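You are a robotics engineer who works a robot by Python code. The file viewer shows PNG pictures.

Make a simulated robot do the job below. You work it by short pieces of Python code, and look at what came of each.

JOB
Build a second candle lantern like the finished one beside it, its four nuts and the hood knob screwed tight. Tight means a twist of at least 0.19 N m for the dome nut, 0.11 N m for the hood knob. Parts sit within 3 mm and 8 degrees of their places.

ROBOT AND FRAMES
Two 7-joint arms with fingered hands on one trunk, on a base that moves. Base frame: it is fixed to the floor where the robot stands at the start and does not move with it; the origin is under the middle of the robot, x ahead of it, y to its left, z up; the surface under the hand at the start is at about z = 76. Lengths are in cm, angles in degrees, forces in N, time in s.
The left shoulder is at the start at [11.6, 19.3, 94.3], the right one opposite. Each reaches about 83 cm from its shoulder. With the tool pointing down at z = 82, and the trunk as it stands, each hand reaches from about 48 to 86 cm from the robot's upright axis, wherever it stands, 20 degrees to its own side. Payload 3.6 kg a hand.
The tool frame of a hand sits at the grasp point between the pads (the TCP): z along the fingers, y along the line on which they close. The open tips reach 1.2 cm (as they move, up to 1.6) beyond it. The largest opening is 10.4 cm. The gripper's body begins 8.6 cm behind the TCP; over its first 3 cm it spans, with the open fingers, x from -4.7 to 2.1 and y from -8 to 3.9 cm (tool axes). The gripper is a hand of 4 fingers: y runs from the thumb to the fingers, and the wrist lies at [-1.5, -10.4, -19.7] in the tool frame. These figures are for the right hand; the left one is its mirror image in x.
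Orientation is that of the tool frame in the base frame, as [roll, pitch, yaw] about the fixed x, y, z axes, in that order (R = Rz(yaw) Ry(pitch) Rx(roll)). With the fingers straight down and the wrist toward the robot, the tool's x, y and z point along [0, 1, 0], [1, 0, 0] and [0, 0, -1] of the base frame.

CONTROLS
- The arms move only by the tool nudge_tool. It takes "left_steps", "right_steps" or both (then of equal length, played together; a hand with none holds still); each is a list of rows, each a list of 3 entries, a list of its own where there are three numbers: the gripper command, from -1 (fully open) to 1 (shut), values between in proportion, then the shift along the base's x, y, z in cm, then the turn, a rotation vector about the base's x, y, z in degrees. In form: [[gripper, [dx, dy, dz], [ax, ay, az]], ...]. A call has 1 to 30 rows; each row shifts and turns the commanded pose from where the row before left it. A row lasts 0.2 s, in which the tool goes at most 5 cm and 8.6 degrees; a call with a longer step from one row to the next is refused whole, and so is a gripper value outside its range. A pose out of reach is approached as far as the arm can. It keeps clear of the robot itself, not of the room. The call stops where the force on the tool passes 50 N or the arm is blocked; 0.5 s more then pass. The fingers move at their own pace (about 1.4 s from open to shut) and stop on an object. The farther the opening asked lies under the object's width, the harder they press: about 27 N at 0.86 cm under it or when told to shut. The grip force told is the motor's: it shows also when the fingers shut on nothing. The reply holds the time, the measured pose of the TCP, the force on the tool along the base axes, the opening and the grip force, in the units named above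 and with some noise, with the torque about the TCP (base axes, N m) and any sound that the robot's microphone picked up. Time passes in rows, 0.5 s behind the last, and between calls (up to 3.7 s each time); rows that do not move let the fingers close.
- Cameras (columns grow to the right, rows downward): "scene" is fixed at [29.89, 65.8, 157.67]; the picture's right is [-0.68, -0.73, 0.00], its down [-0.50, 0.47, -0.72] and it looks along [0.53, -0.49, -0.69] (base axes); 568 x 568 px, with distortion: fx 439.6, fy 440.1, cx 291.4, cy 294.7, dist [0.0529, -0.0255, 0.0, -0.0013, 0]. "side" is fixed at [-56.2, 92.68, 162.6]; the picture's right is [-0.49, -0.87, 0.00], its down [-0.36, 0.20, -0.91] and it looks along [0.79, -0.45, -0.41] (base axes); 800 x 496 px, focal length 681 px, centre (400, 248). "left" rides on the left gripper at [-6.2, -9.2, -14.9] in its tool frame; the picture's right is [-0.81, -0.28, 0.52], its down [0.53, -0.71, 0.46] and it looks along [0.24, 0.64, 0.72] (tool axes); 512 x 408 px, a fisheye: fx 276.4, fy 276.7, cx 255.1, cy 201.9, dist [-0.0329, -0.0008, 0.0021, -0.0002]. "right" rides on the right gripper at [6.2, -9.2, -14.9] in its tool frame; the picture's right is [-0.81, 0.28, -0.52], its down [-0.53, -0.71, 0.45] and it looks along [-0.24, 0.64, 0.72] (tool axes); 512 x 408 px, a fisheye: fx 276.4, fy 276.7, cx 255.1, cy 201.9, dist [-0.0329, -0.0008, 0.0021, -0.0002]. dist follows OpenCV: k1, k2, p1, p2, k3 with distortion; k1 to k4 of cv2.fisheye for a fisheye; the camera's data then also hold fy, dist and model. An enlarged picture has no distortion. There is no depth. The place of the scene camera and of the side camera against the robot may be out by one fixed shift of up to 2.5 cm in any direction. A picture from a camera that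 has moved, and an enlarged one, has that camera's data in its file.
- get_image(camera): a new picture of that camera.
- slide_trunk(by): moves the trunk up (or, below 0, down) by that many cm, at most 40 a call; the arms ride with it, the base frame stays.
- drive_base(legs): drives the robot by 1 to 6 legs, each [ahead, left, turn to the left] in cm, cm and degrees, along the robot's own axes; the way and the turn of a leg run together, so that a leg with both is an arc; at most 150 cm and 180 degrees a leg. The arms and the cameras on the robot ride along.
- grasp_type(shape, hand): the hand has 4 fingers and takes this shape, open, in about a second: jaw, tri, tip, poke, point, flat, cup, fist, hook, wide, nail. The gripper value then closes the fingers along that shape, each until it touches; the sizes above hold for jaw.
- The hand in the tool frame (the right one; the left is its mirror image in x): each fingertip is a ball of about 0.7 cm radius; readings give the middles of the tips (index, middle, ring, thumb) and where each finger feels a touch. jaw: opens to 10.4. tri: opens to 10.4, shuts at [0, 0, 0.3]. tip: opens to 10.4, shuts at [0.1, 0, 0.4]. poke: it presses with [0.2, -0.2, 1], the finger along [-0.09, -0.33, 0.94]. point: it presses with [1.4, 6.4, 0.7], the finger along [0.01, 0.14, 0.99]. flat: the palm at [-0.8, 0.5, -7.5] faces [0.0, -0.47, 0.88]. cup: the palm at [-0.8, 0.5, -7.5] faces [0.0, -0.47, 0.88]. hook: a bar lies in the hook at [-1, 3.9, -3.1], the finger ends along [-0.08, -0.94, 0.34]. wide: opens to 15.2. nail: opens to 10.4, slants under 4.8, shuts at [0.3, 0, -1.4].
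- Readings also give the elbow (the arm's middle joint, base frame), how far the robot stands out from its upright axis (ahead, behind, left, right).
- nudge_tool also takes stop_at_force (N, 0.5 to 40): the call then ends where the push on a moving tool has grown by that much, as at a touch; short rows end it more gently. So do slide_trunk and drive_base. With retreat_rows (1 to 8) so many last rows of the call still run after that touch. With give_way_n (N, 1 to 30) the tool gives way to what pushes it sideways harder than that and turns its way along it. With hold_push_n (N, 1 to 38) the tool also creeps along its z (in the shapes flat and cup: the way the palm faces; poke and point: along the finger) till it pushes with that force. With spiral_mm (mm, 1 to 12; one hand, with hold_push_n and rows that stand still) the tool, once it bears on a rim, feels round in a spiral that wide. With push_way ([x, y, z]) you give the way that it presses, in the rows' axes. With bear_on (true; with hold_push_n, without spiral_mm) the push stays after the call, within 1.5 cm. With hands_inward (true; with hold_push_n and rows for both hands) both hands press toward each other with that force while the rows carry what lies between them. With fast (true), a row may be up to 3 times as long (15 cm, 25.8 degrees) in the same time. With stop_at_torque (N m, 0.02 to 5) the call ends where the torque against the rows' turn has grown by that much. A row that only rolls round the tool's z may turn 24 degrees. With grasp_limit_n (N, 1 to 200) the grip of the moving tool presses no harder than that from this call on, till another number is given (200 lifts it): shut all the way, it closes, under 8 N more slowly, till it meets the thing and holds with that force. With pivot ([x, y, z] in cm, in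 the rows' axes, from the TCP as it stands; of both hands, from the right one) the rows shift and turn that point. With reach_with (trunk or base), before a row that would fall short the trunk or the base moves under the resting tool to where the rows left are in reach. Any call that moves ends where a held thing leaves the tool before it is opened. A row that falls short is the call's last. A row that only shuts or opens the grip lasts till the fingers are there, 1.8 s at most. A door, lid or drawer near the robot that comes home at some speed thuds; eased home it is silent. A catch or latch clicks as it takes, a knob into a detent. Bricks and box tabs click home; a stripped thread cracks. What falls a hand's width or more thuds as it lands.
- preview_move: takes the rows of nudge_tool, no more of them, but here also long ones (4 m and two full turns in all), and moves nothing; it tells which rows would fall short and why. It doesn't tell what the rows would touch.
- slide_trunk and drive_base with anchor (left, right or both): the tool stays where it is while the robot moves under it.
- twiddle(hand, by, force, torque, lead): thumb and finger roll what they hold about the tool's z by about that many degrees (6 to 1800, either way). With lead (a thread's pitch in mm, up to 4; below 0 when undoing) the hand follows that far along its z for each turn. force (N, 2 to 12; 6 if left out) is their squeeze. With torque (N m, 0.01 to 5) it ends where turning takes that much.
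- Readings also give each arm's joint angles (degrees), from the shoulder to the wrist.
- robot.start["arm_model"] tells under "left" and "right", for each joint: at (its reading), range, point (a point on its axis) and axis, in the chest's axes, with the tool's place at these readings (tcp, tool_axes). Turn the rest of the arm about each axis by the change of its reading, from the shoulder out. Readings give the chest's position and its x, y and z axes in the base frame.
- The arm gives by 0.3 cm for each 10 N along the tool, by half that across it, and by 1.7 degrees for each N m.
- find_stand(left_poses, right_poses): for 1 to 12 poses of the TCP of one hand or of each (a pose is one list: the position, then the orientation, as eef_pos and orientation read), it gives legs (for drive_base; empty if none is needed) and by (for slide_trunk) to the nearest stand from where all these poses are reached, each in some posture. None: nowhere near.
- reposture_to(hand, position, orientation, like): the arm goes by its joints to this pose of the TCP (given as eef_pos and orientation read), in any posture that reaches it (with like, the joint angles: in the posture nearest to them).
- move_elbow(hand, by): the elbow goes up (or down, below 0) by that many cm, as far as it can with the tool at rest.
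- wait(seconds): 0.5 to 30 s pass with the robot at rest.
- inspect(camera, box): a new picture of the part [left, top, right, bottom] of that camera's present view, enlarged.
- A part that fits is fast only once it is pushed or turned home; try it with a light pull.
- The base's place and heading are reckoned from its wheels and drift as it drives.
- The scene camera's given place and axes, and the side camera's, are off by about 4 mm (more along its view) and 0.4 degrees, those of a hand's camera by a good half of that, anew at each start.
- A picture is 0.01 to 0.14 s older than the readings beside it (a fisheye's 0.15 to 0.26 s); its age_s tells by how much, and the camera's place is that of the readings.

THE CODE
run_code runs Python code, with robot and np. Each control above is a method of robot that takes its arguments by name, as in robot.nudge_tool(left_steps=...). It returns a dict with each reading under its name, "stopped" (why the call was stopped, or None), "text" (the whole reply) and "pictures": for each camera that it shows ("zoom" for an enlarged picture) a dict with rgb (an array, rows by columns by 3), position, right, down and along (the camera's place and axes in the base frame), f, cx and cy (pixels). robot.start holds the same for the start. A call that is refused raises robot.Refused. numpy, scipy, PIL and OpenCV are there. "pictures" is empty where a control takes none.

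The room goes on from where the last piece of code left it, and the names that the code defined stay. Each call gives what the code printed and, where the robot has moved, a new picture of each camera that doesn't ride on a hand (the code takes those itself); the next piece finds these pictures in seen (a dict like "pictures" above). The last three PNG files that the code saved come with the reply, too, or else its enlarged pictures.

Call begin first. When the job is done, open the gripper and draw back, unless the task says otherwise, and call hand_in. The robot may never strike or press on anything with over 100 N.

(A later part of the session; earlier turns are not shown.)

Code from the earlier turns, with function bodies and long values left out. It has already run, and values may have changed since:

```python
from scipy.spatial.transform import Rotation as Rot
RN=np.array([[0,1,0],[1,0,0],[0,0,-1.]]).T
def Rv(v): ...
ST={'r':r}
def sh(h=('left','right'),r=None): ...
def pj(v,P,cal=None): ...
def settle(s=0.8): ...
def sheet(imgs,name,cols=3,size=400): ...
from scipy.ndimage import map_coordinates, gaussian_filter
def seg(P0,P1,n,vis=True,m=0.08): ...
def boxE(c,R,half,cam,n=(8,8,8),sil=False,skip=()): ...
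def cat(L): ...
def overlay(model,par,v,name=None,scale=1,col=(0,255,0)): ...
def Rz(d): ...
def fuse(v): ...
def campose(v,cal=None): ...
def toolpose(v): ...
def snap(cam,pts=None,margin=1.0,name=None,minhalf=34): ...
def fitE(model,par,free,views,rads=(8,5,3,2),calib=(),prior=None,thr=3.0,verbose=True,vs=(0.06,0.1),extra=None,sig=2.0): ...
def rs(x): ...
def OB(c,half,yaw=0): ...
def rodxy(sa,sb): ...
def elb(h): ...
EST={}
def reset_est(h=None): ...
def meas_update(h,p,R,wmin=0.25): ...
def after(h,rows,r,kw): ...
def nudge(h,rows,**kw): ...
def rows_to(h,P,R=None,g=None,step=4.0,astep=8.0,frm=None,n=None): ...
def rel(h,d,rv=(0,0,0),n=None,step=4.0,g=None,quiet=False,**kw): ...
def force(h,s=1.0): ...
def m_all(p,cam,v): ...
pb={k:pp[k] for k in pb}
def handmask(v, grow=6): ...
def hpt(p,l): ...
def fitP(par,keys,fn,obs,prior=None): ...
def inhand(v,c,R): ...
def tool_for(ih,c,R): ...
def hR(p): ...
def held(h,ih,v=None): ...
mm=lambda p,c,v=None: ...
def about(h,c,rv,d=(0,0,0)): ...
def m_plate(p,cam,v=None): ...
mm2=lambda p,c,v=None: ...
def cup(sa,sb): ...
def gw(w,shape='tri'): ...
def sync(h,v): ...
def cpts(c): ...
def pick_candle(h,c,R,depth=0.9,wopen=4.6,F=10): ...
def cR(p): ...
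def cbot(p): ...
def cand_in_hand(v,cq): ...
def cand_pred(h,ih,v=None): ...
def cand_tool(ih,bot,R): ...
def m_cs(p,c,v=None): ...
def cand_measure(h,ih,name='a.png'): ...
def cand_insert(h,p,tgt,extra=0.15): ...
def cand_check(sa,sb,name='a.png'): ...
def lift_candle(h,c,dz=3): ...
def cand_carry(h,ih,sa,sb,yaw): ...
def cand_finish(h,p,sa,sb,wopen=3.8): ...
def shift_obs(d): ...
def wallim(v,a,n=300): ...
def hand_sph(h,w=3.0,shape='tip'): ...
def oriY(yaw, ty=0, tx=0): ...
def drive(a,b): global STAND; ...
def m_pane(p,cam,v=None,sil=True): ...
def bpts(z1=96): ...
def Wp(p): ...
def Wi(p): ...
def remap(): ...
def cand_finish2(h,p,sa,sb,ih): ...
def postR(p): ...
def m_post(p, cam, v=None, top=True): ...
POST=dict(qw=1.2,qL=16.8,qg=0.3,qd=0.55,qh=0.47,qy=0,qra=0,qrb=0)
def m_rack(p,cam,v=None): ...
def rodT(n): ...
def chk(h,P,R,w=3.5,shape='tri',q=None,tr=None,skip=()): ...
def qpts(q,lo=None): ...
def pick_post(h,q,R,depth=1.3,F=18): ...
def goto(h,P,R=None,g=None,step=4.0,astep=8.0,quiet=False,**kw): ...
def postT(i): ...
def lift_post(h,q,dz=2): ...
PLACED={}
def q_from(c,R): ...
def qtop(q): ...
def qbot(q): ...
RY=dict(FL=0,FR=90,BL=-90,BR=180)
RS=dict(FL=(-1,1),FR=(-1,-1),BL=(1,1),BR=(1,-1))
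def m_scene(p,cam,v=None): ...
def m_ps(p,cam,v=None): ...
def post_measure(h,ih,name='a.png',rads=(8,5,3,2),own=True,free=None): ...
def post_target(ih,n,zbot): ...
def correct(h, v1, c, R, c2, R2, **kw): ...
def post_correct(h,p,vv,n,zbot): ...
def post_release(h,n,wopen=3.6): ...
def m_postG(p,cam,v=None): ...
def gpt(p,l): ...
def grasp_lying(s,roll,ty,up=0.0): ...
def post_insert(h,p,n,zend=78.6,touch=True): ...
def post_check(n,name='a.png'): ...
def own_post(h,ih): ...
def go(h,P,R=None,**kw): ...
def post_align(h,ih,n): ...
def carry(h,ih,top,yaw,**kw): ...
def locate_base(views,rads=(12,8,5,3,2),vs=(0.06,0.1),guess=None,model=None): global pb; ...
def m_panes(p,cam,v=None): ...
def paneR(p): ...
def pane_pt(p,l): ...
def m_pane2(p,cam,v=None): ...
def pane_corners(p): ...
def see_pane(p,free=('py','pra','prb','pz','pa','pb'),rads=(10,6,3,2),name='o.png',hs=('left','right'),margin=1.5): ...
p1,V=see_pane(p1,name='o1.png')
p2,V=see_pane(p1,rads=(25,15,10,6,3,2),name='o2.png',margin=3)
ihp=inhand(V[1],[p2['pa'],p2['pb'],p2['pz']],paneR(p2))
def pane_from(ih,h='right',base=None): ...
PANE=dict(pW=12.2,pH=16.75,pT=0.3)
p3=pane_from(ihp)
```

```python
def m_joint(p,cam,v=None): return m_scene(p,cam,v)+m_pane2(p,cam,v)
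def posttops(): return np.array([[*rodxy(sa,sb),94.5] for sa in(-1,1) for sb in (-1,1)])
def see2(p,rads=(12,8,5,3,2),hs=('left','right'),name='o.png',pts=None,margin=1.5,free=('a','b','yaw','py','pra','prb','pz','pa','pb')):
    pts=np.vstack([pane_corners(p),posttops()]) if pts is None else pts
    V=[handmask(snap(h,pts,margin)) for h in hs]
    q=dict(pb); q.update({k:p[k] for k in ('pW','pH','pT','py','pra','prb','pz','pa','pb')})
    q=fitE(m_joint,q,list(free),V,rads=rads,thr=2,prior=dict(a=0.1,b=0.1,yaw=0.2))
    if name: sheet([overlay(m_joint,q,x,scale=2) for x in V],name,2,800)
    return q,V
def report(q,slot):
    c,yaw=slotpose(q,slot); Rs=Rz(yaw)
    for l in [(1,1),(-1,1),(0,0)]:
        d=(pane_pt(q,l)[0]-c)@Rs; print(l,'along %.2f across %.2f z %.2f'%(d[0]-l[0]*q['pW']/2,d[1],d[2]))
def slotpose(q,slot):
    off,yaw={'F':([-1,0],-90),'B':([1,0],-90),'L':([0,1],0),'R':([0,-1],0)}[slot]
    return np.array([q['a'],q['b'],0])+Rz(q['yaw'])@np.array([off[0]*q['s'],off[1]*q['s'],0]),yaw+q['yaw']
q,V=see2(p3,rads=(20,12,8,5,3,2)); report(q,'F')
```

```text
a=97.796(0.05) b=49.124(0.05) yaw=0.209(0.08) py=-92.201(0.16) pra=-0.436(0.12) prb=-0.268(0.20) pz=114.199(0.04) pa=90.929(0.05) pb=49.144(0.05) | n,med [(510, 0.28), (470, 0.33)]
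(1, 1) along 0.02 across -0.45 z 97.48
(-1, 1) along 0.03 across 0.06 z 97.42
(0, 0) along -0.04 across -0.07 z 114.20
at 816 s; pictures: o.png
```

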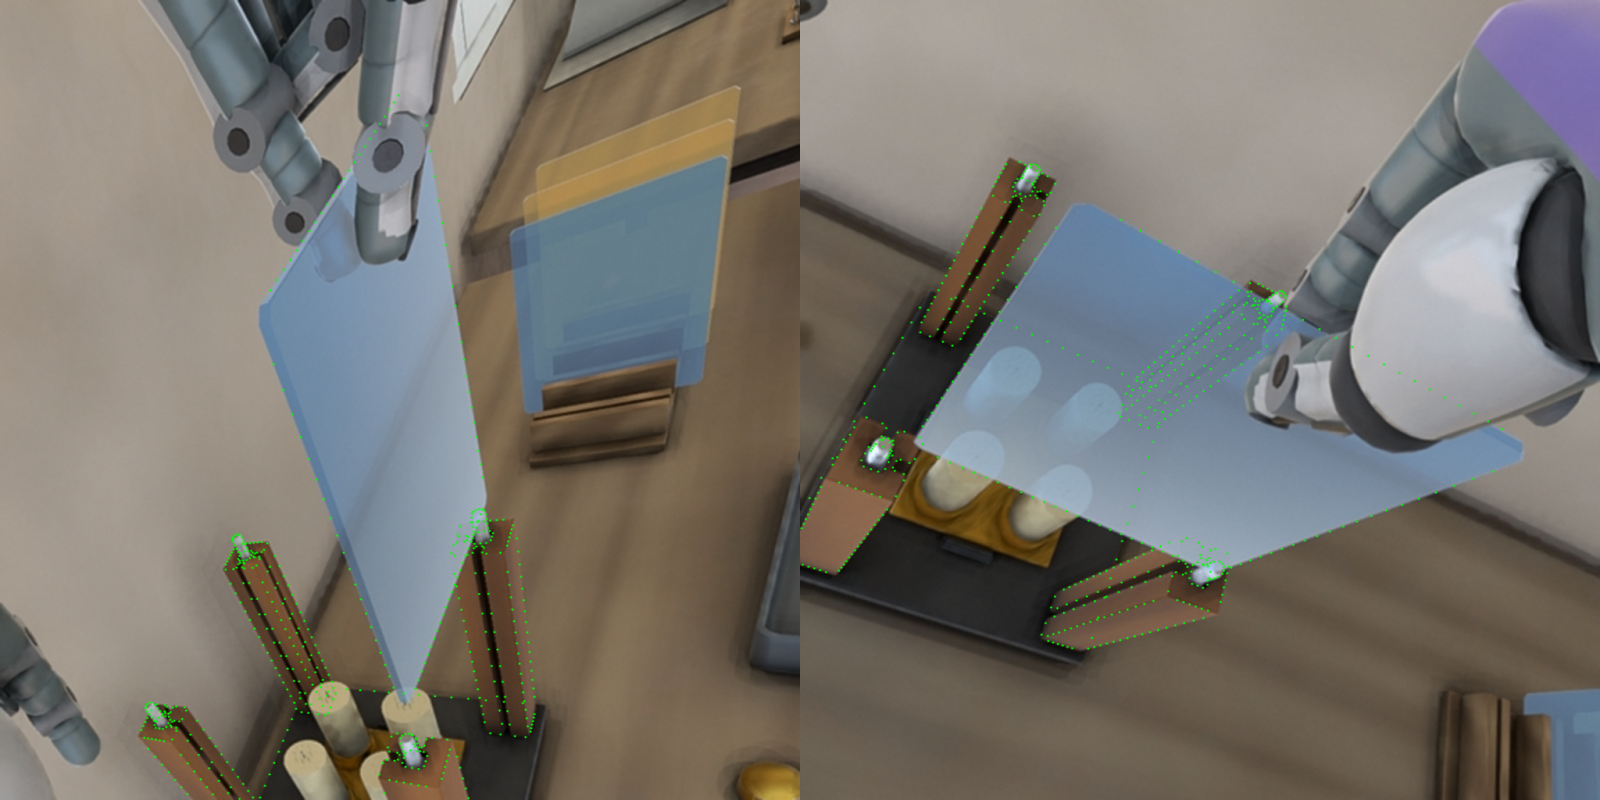

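```python
def align(q,V,slot,zb,h='right',**kw):
    c,yaw=slotpose(q,slot); own=[v for v in V if v['cam']==h][0]
    if abs((q['py']-yaw+180)%360-180)>90: yaw+=180
    top=np.array([c[0],c[1],zb+q['pH']])
    r=correct(h,own,[q['pa'],q['pb'],q['pz']],paneR(q),top,Rz(yaw),**kw); settle(0.8)
    return dict(q,pa=top[0],pb=top[1],pz=top[2],py=yaw,pra=0,prb=0)
q=align(q,V,'F',96.8); q,V=see2(q,name=None); report(q,'F')
q=align(q,V,'F',95.0); q,V=see2(q); report(q,'F')
```

```text
correct [ 0.07 -0.04 -0.65] [ 0.26 -0.44  2.41]
a=97.786(0.05) b=49.091(0.05) yaw=0.180(0.08) py=-87.151(0.15) pra=-1.115(0.12) prb=0.335(0.21) pz=113.529(0.05) pa=91.077(0.05) pb=49.008(0.05) | n,med [(512, 0.24), (452, 0.34)]
(1, 1) along -0.03 across 0.04 z 96.75
(-1, 1) along -0.01 across -0.52 z 96.82
(0, 0) along 0.06 across 0.09 z 113.53
correct [-0.07  0.06 -1.78] [-0.31 -1.12 -2.67]
a=97.802(0.05) b=49.092(0.05) yaw=0.228(0.08) py=-90.270(0.16) pra=-0.388(0.12) prb=-0.427(0.21) pz=111.764(0.05) pa=90.986(0.05) pb=49.110(0.05) | n,med [(506, 0.26), (459, 0.33)]
(1, 1) along 0.08 across -0.18 z 95.06
(-1, 1) along 0.08 across -0.08 z 94.97
(0, 0) along -0.04 across -0.02 z 111.76
at 820 s; pictures: scene, side, o.png
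```

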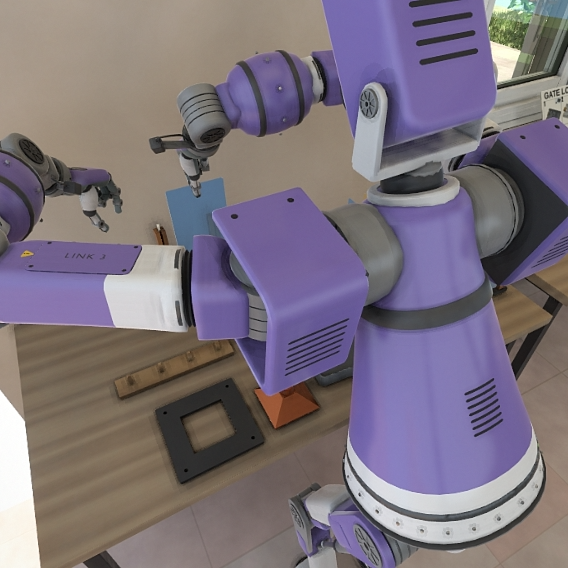

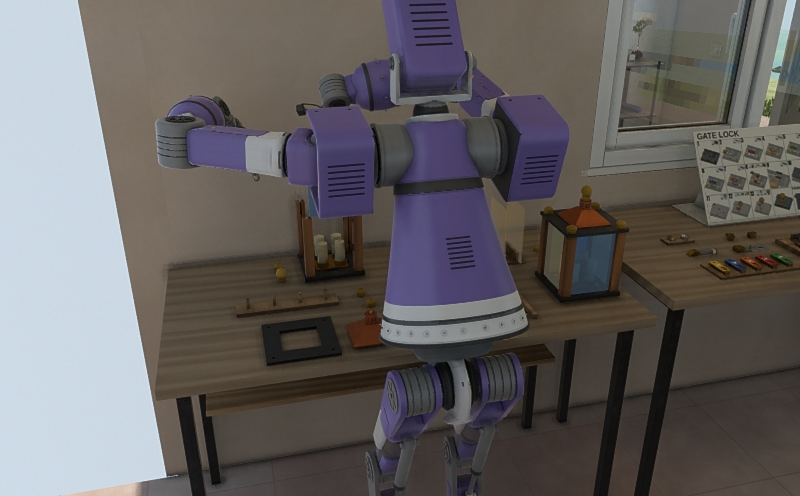

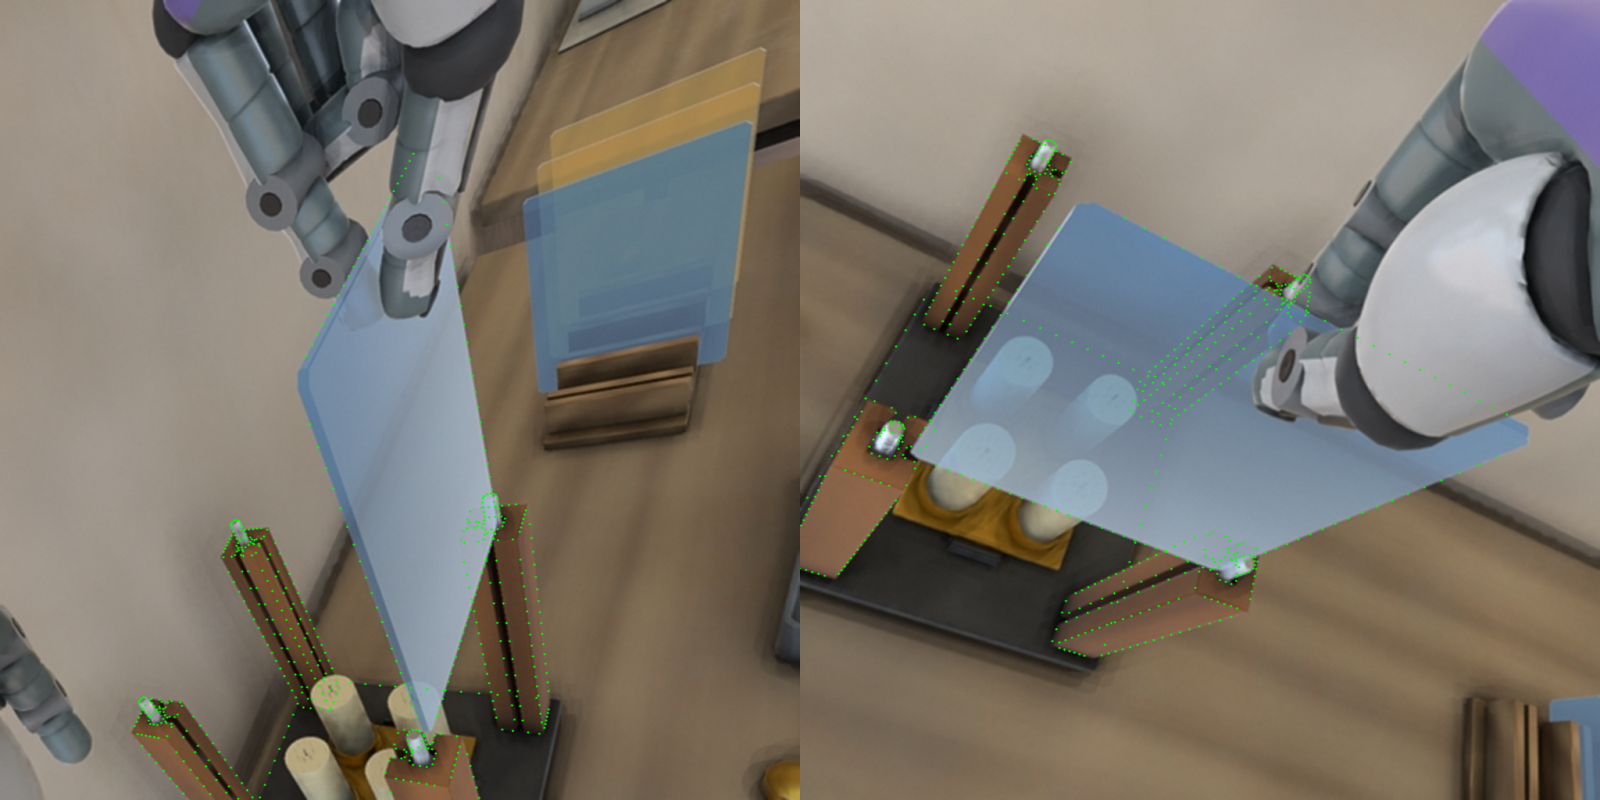

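```python
for i in range(4):
    settle(0.5+0.13*i); q,V=see2(q,name=None,rads=(8,5,3,2)); report(q,'F'); print(ST['r']['right_fingertips'][0],ST['r']['right_fingertips'][3])
```

```text
a=97.805(0.05) b=49.091(0.05) yaw=0.224(0.08) py=-90.276(0.16) pra=-0.578(0.12) prb=-0.441(0.21) pz=111.762(0.05) pa=90.991(0.05) pb=49.110(0.05) | n,med [(501, 0.26), (461, 0.34)]
(1, 1) along 0.08 across -0.24 z 95.06
(-1, 1) along 0.08 across -0.13 z 94.97
(0, 0) along -0.05 across -0.01 z 111.76
[0.05, 0.58, 0.46] [-0.01, -0.66, 0.3]
a=97.807(0.05) b=49.089(0.05) yaw=0.230(0.08) py=-90.284(0.16) pra=-0.442(0.12) prb=-0.409(0.21) pz=111.757(0.05) pa=90.992(0.05) pb=49.103(0.05) | n,med [(501, 0.25), (461, 0.34)]
(1, 1) along 0.08 across -0.20 z 95.05
(-1, 1) along 0.08 across -0.09 z 94.96
(0, 0) along -0.04 across -0.02 z 111.76
[0.05, 0.58, 0.46] [-0.01, -0.66, 0.3]
a=97.806(0.05) b=49.091(0.05) yaw=0.229(0.08) py=-90.275(0.16) pra=-0.463(0.12) prb=-0.437(0.21) pz=111.766(0.05) pa=90.993(0.05) pb=49.105(0.05) | n,med [(500, 0.25), (457, 0.35)]
(1, 1) along 0.08 across -0.20 z 95.06
(-1, 1) along 0.09 across -0.10 z 94.97
(0, 0) along -0.04 across -0.01 z 111.77
[0.05, 0.58, 0.46] [-0.01, -0.66, 0.3]
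a=97.804(0.05) b=49.089(0.05) yaw=0.224(0.08) py=-90.269(0.16) pra=-0.459(0.12) prb=-0.435(0.21) pz=111.765(0.05) pa=90.990(0.05) pb=49.107(0.05) | n,med [(502, 0.26), (460, 0.34)]
(1, 1) along 0.08 across -0.20 z 95.06
(-1, 1) along 0.08 across -0.10 z 94.97
(0, 0) along -0.04 across -0.01 z 111.77
[0.05, 0.58, 0.46] [-0.01, -0.66, 0.3]
at 823 s; pictures: scene, side, 1121_zoom.png, 1124_zoom.png, 1126_zoom.png
```

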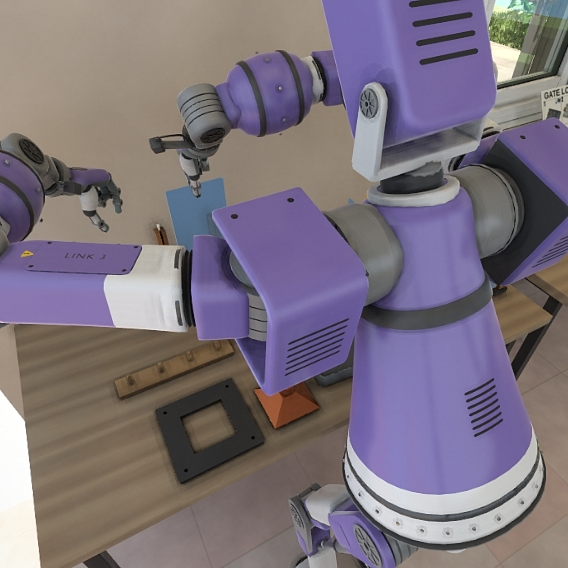

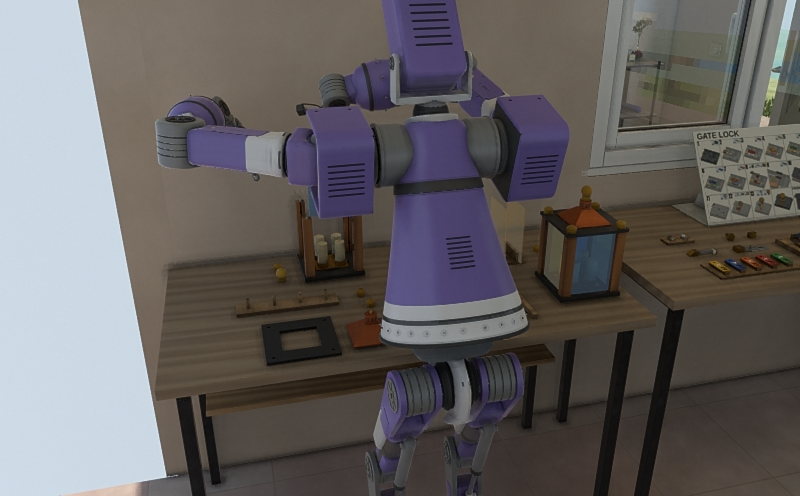

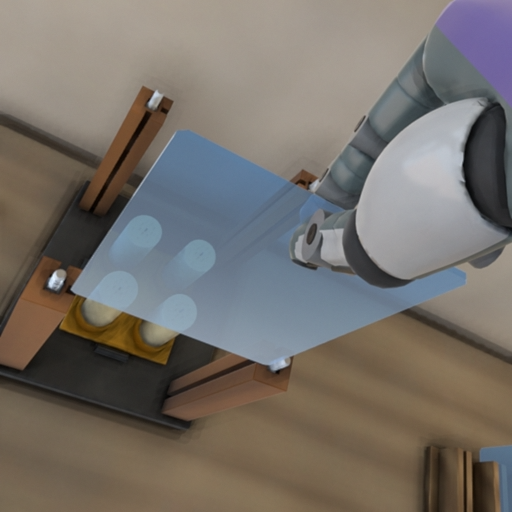

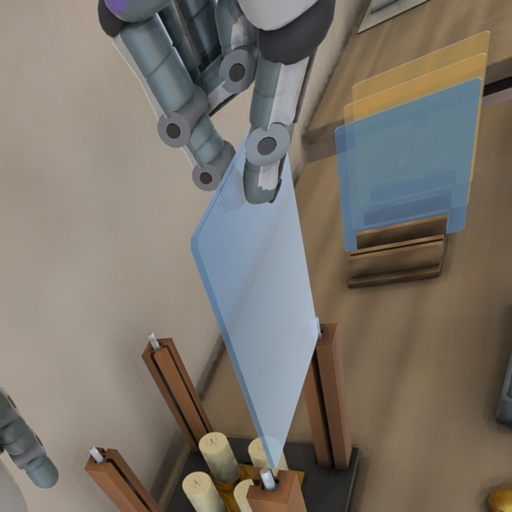

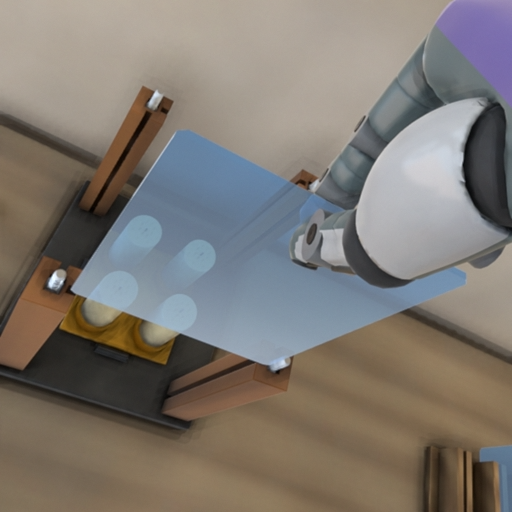

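```python
rel('right',[0.15,0.08,-0.25],n=2,quiet=True); settle(1.0)
q['pz']-=0.25; q,V=see2(q,name=None,rads=(8,5,3,2)); report(q,'F')
def corner_views(q,hs=('left','right'),m=1.6):
    return [[snap(h,pane_pt(q,l)-[0,0,0.3],m) for h in hs] for l in [(1,1),(-1,1)]]
CV=corner_views(q)
sheet([x['rgb'] for c in CV for x in c],'c.png',2,600)
```

```text
a=97.812(0.05) b=49.131(0.05) yaw=0.193(0.08) py=-88.904(0.17) pra=-0.332(0.14) prb=-0.507(0.22) pz=111.827(0.05) pa=90.965(0.05) pb=49.306(0.05) | n,med [(506, 0.3), (440, 0.33)]
(1, 1) along -0.05 across -0.05 z 95.13
(-1, 1) along -0.05 across -0.24 z 95.02
(0, 0) along -0.20 across -0.05 z 111.83
at 824 s; pictures: scene, side, c.png
```

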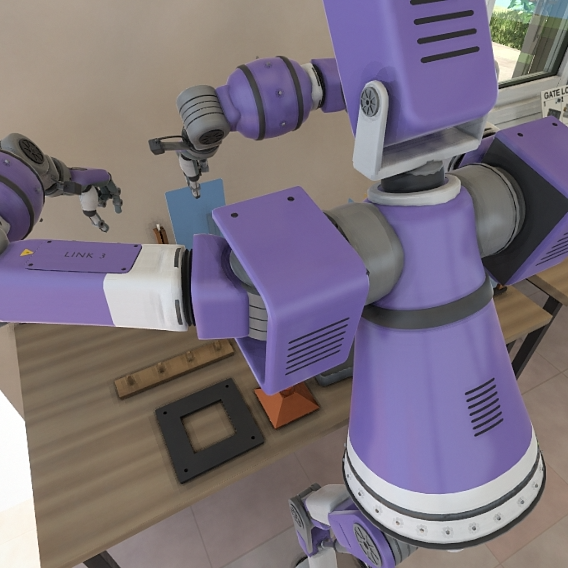

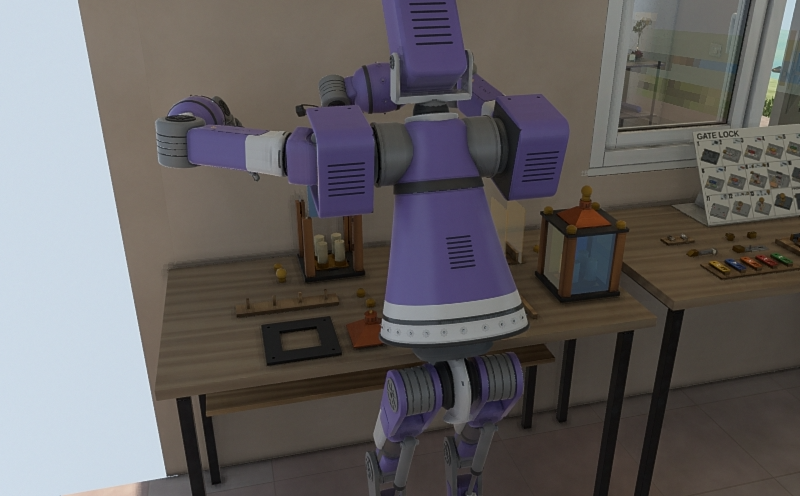

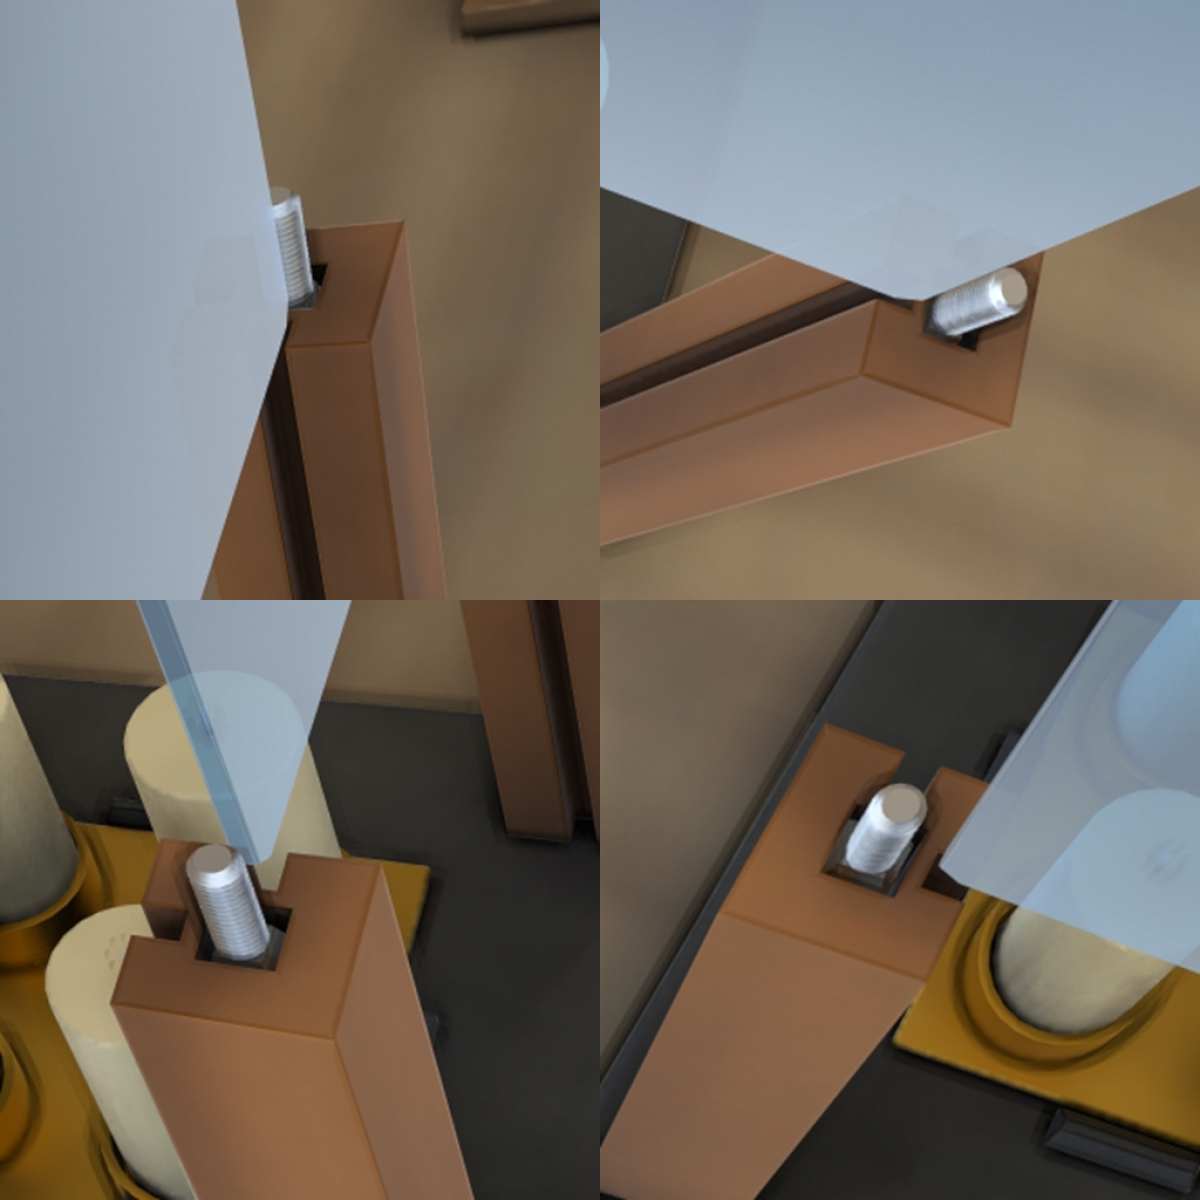

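```python
def ihrep(q,V,h='right'):
    own=[v for v in V if v['cam']==h][0]; ih=inhand(own,[q['pa'],q['pb'],q['pz']],paneR(q)); P,R=toolpose(own)
    print('ih',ih[0],np.degrees(Rot.from_matrix(ih[1]@ihp[1].T).as_rotvec()),'tool',P,np.degrees(Rot.from_matrix(R@RN.T).as_rotvec()),'EST',EST[h][0],np.degrees(Rot.from_matrix(EST[h][1]@RN.T).as_rotvec()))
    return ih
ihrep(q,V); sh('right')
```

```text
ih [-0.01 -0.01 -1.42] [ 1.9  -0.42 -1.31] tool [ 91.06  49.29 110.41] [-0.81 -3.54 -5.7 ] EST [ 91.05  49.28 110.4 ] [-0.74 -3.48 -5.79]
right t=824 stop None T [ 91.06  49.45 110.37] rv [-0.8 -3.7 -5.7] F [ 0.1 -1.  -1.8] M [ 0.01 -0.02  0.  ] w 0.02 f 14.1 j [123  -2 -96  85  63 -87  94]
at 824 s; pictures: none, as the robot has not moved
```

```python
SLOTP={'F':{1:'FR',-1:'FL'},'B':{1:'BR',-1:'BL'},'L':{1:'BL',-1:'FL'},'R':{1:'BR',-1:'FR'}}
print(POST,RY,RS)
POFF={n:np.zeros(3) for n in RS}
def m_corner(p,cam,v=None):
    # post (qa,qb,qy) and the pane's lower corner at (ca,cb,cz); s=+-1 which end
    L=m_post(dict(POST,qa=p['qa'],qb=p['qb'],qz=p['qz'],qy=p['qy']),cam)
    R=paneR(p); c=np.array([p['ca'],p['cb'],p['cz']]); s=p['s']; l=(cam-c)@R; T=p['pT']/2
    for sy in(-1,1):
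        fy=sy*l[1]>T
        vb=l[2]<0; vs_=s*l[0]>0
        L.append(seg(c+R@[-s*0.45,sy*T,0],c+R@[-s*3.0,sy*T,0],18,fy!=vb,0.0))
        L.append(seg(c+R@[0,sy*T,0.45],c+R@[0,sy*T,4.0],18,fy!=vs_,0.0))
    return L
def fit_corner(q,slot,s,views,verbose=False,rads=(14,8,5,3)):
    c,yaw=slotpose(q,slot); c0=pane_pt(q,(s,1))[0]
    n=min(RS,key=lambda n:np.linalg.norm(np.array(rodxy(*RS[n]))-c0[:2])); xy=rodxy(*RS[n])
    p=dict(q,qa=xy[0],qb=xy[1],qz=94.5,qy=pb['yaw']+RY[n],ca=c0[0],cb=c0[1],cz=c0[2],s=s)
    p=fitE(m_corner,p,['qa','qb','qy','ca','cb','cz'],views,rads=rads,thr=1.5,prior=dict(qa=0.15,qb=0.15,qy=2,ca=0.3,cb=0.3,cz=0.3),verbose=verbose)
    if abs((q['py']-yaw+180)%360-180)>90: yaw+=180
    Rs=Rz(yaw+p['qy']-RY[n]-pb['yaw']); d=(np.array([p['ca']-p['qa'],p['cb']-p['qb'],p['cz']-94.5]))@Rs
    return p,np.array([d[0]+s*0.7,d[1],d[2]]),n
for s,cv in zip((1,-1),CV):
    p,d,n=fit_corner(q,'F',s,cv,True); print(n,d)
    for x in cv: x['ov']=overlay(m_corner,p,x,scale=1.5)
sheet([x['ov'] for c in CV for x in c],'c.png',2,700)
```

```text
{'qw': np.float64(1.2034880659318226), 'qL': 17.0, 'qg': np.float64(0.21512057047327632), 'qd': np.float64(0.5522509558776093), 'qh': np.float64(0.43190625022309015), 'qy': 0, 'qra': 0, 'qrb': 0} {'FL': 0, 'FR': 90, 'BL': -90, 'BR': 180} {'FL': (-1, 1), 'FR': (-1, -1), 'BL': (1, 1), 'BR': (1, -1)}
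qa=91.063(0.05) qb=42.310(0.06) qy=90.224(0.26) ca=90.964(0.06) cb=43.148(0.07) cz=94.997(0.06) | n,med [(81, 0.38), (118, 0.29)]
FR [-0.14 -0.1   0.5 ]
qa=91.000(0.05) qb=55.919(0.05) qy=1.110(0.27) ca=90.736(0.05) cb=55.253(0.05) cz=95.603(0.04) | n,med [(94, 0.29), (103, 0.19)]
FL [-0.04 -0.28  1.1 ]
at 824 s; pictures: c.png
```

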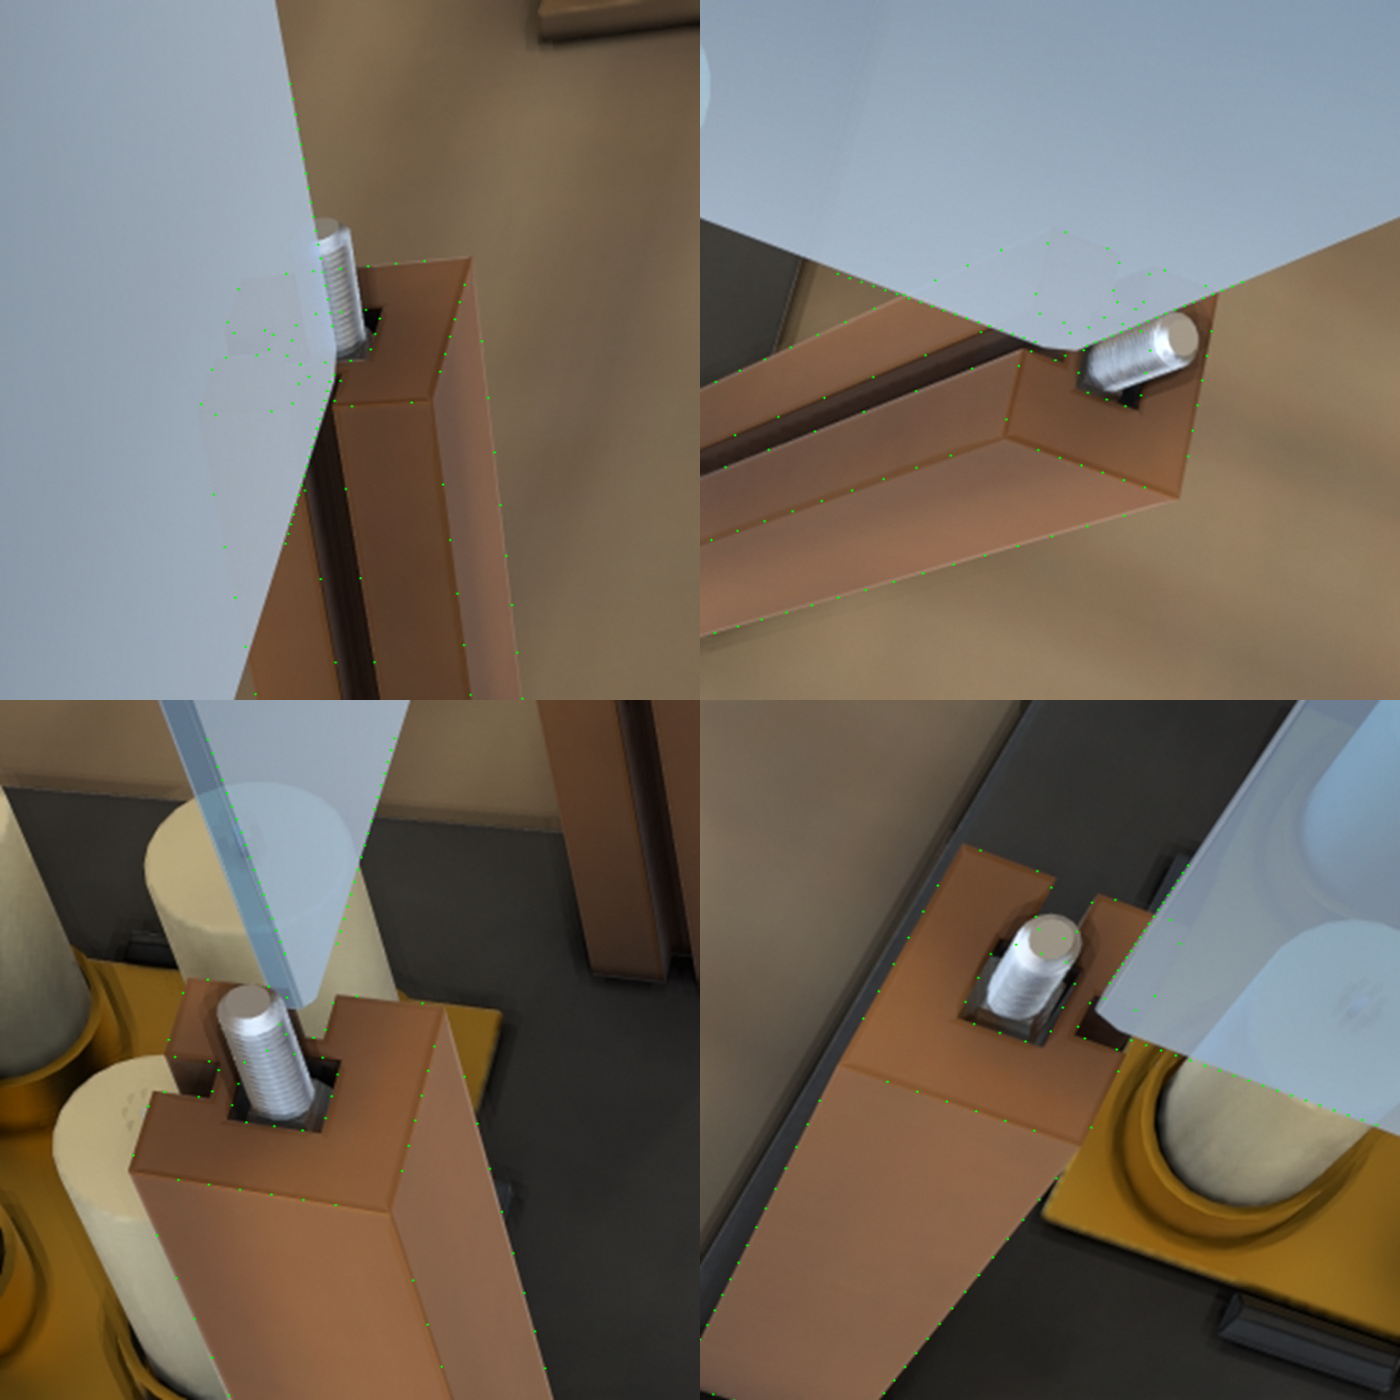

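```python
def escore(model,p,views,cap=6.):
    tot=0;n=0
    for v in views:
        P,Tn,vis=cat(model(p,campose(v)[0],v))
        if 'g' not in v: v['g']=gaussian_filter(v['rgb'].astype(float),(0.8,0.8,0))
        uv=pj(v,P); t=pj(v,P+0.05*Tn)-uv; t/=np.linalg.norm(t,axis=1)[:,None]+1e-9; nr=np.stack([-t[:,1],t[:,0]],1)
        H,W=v['rgb'].shape[:2]; ok=vis&(uv[:,0]>3)&(uv[:,0]<W-4)&(uv[:,1]>3)&(uv[:,1]<H-4)
        if 'mask' in v: ok&=~v['mask'][np.clip(uv[:,1].astype(int),0,H-1),np.clip(uv[:,0].astype(int),0,W-1)]
        f=lambda q_:np.stack([map_coordinates(v['g'][...,c],[q_[:,1],q_[:,0]],order=1,mode='nearest') for c in range(3)],-1)
        g=np.linalg.norm(f(uv+0.7*nr)-f(uv-0.7*nr),axis=1)[ok]
        tot+=np.log1p(g/2).sum(); n+=ok.sum()
    return tot/max(n,1)
def m_pane2(p,cam,v=None):
    R=paneR(p); top=np.array([p['pa'],p['pb'],p['pz']]); c=top-R[:,2]*p['pH']/2
    out=boxE(c,R,[p['pW']/2,p['pT']/2,p['pH']/2],cam,(24,0,24),sil=False)
    res=[]
    for P,Tn,vis in out:
        l=(P-c)@R; vis=np.array(vis)&np.ones(len(P),bool)
        vis=vis&~((np.abs(l[:,0])>p['pW']/2-0.5)&(np.abs(l[:,2])>p['pH']/2-0.5))
        if p.get('rack'): vis=vis&~((l[:,2]<-p['pH']/2+0.1)&(np.abs(l[:,0])<5.1))
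        if 'zmin' in p: vis=vis&(P[:,2]>p['zmin'])
        res.append((P,Tn,vis))
    return res
def multi(model,p,free,views,starts,rads=(6,4,3,2),score=None,verbose=True,**kw):
    best=None; d0=[v['d'].copy() for v in views]
    for st in starts:
        for v,d in zip(views,d0): v['d']=d.copy()
        p_=dict(p); 
        for k,x in st.items(): p_[k]+=x
        p_=fitE(model,p_,list(free),views,rads=rads,verbose=False,**kw); s=escore(score or model,p_,views)
        if verbose>1: print(st,round(s,3),{k:round(float(p_[k]),2) for k in free})
        if best is None or s>best[0]: best=(s,p_,[v['d'].copy() for v in views])
    for v,d in zip(views,best[2]): v['d']=d
    if verbose: print('score %.2f'%best[0],{k:round(float(best[1][k]),2) for k in free})
    return best[1]
FREE=('a','b','yaw','py','pra','prb','pz','pa','pb')
q2=multi(m_joint,q,FREE,V,[dict(py=y,pra=r) for y in(-2.5,0,2.5) for r in(-0.6,0.6)],score=m_pane2,verbose=2,thr=2,prior=dict(a=0.1,b=0.1,yaw=0.2))
report(q2,'F'); ihrep(q2,V)
q2=fitE(m_joint,q2,list(FREE)+['pW','pH','pT'],V,rads=(2,2),thr=2)
sheet([overlay(m_joint,q2,x,scale=2) for x in V],'o.png',2,900)
```

```text
{'py': -2.5, 'pra': -0.6} 2.809 {'a': 97.81, 'b': 49.15, 'yaw': 0.21, 'py': -90.58, 'pra': -0.34, 'prb': -0.61, 'pz': 111.59, 'pa': 91.07, 'pb': 49.32}
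{'py': -2.5, 'pra': 0.6} 2.923 {'a': 97.81, 'b': 49.15, 'yaw': 0.21, 'py': -90.22, 'pra': -0.5, 'prb': -0.48, 'pz': 111.53, 'pa': 91.14, 'pb': 49.3}
{'py': 0, 'pra': -0.6} 2.491 {'a': 97.81, 'b': 49.14, 'yaw': 0.22, 'py': -88.85, 'pra': -0.37, 'prb': -0.54, 'pz': 111.84, 'pa': 90.96, 'pb': 49.34}
{'py': 0, 'pra': 0.6} 2.922 {'a': 97.81, 'b': 49.15, 'yaw': 0.21, 'py': -90.22, 'pra': -0.49, 'prb': -0.49, 'pz': 111.53, 'pa': 91.14, 'pb': 49.3}
{'py': 2.5, 'pra': -0.6} 2.099 {'a': 97.81, 'b': 49.14, 'yaw': 0.21, 'py': -88.0, 'pra': -0.6, 'prb': -0.53, 'pz': 111.97, 'pa': 90.9, 'pb': 49.37}
{'py': 2.5, 'pra': 0.6} 2.491 {'a': 97.81, 'b': 49.14, 'yaw': 0.22, 'py': -88.84, 'pra': -0.36, 'prb': -0.54, 'pz': 111.84, 'pa': 90.96, 'pb': 49.34}
score 2.92 {'a': 97.81, 'b': 49.15, 'yaw': 0.21, 'py': -90.22, 'pra': -0.5, 'prb': -0.48, 'pz': 111.53, 'pa': 91.14, 'pb': 49.3}
(1, 1) along -0.04 across -0.07 z 94.83
(-1, 1) along -0.04 across 0.03 z 94.73
(0, 0) along -0.18 across 0.13 z 111.53
ih [-0.01  0.14 -1.1 ] [ 2.07 -0.48  0.01] tool [ 91.06  49.31 110.42] [-0.81 -3.53 -5.69] EST [ 91.05  49.28 110.4 ] [-0.74 -3.48 -5.79]
a=97.808(0.06) b=49.150(0.06) yaw=0.213(0.09) py=-90.339(0.20) pra=-0.442(0.21) prb=-0.541(0.18) pz=111.554(0.06) pa=91.112(0.06) pb=49.349(0.08) pW=12.124(0.09) pH=16.738(0.16) pT=0.306(0.02) | n,med [(557, 0.22), (473, 0.31)]
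at 824 s; pictures: o.png
```

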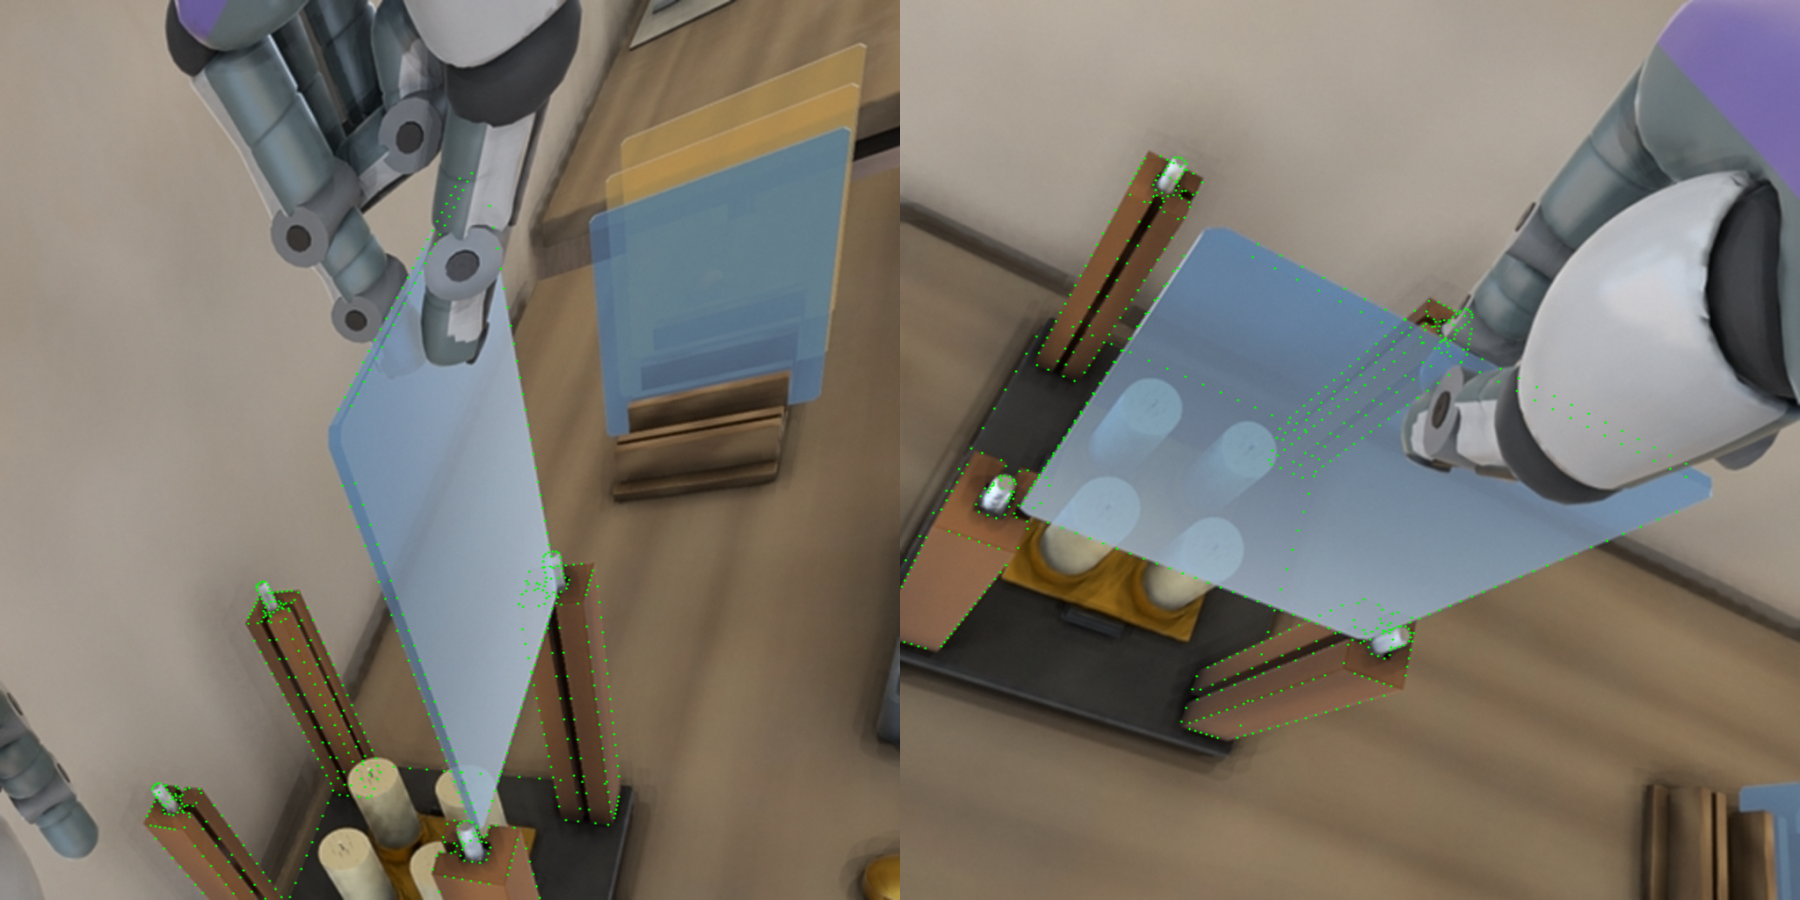

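```python
PANE=dict(pW=12.17,pH=16.75,pT=0.3)
q=multi(m_joint,dict(q2,**PANE),FREE,V,[{}],score=m_pane2,thr=2,prior=dict(a=0.1,b=0.1,yaw=0.2)); report(q,'F')
def m_corner(p,cam,v=None):
    L=m_post(dict(POST,qa=p['qa'],qb=p['qb'],qz=p['qz'],qy=p['qy']),cam)
    R=paneR(p); c=np.array([p['ca'],p['cb'],p['cz']]); s=p['s']; l=(cam-c)@R; T=p['pT']/2
    for sy in(-1,1):
        fy=sy*l[1]>T; vb=l[2]<0; vs_=s*l[0]>0
        L.append(seg(c+R@[-s*0.45,sy*T,0],c+R@[-s*3.0,sy*T,0],18,fy or vb,0.0))
        L.append(seg(c+R@[0,sy*T,0.45],c+R@[0,sy*T,4.0],18,fy or vs_,0.0))
    return L
def fit_corner(q,slot,s,views,verbose=False,rads=(9,6,4,3)):
    c,yaw=slotpose(q,slot); c0=pane_pt(q,(s,1))[0]
    n=min(RS,key=lambda n:np.linalg.norm(np.array(rodxy(*RS[n]))-c0[:2])); xy=(np.array([q['a'],q['b'],0])+Rz(q['yaw'])@np.array([RS[n][0]*q['s'],RS[n][1]*q['s'],0]))
    p=dict(q,qa=xy[0],qb=xy[1],qz=94.5,qy=pb['yaw']+RY[n],ca=c0[0],cb=c0[1],cz=c0[2],s=s)
    for v in views: v['d']=np.zeros(6)
    # first lock each view on the post alone
    mp=lambda p,cam,v=None:m_post(dict(POST,qa=p['qa'],qb=p['qb'],qz=p['qz'],qy=p['qy']),cam)
    p=fitE(mp,p,['qa','qb','qy'],views,rads=(14,8,5,3),thr=1.5,prior=dict(qa=0.04,qb=0.04,qy=1.5),verbose=False)
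    p=fitE(m_corner,p,['qa','qb','qy','ca','cb','cz'],views,rads=rads,thr=1.5,prior=dict(qa=0.04,qb=0.04,qy=1.5,ca=0.15,cb=0.15,cz=0.08),verbose=verbose)
    if abs((q['py']-yaw+180)%360-180)>90: yaw+=180
    Rs=Rz(yaw+p['qy']-RY[n]-pb['yaw']); d=(np.array([p['ca']-p['qa'],p['cb']-p['qb'],p['cz']-94.5]))@Rs
    return p,np.array([d[0]+s*(6.8-q['pW']/2),d[1],d[2]]),n
def corners(q,slot,CV=None,name='c.png',hs=('left','right')):
    CV=CV or corner_views(q,hs); out=[]
    for s,cv in zip((1,-1),CV):
        p,d,n=fit_corner(q,slot,s,cv); print(n,'along,across,z',d,'post yaw %.1f'%(p['qy']-RY[n])); out.append(d)
        for x in cv: x['ov']=overlay(m_corner,p,x,scale=1.5)
    if name: sheet([x['ov'] for c in CV for x in c],name,2,600)
    return np.array(out)
D=corners(q,'F',CV)
```

```text
score 2.92 {'a': 97.81, 'b': 49.15, 'yaw': 0.22, 'py': -90.27, 'pra': -0.47, 'prb': -0.5, 'pz': 111.54, 'pa': 91.13, 'pb': 49.32}
(1, 1) along -0.05 across -0.07 z 94.85
(-1, 1) along -0.05 across 0.03 z 94.74
(0, 0) along -0.20 across 0.12 z 111.54
FR along,across,z [-0.1  -0.09  0.35] post yaw 0.2
FL along,across,z [-0.02  0.02  0.27] post yaw 1.0
at 824 s; pictures: c.png
```

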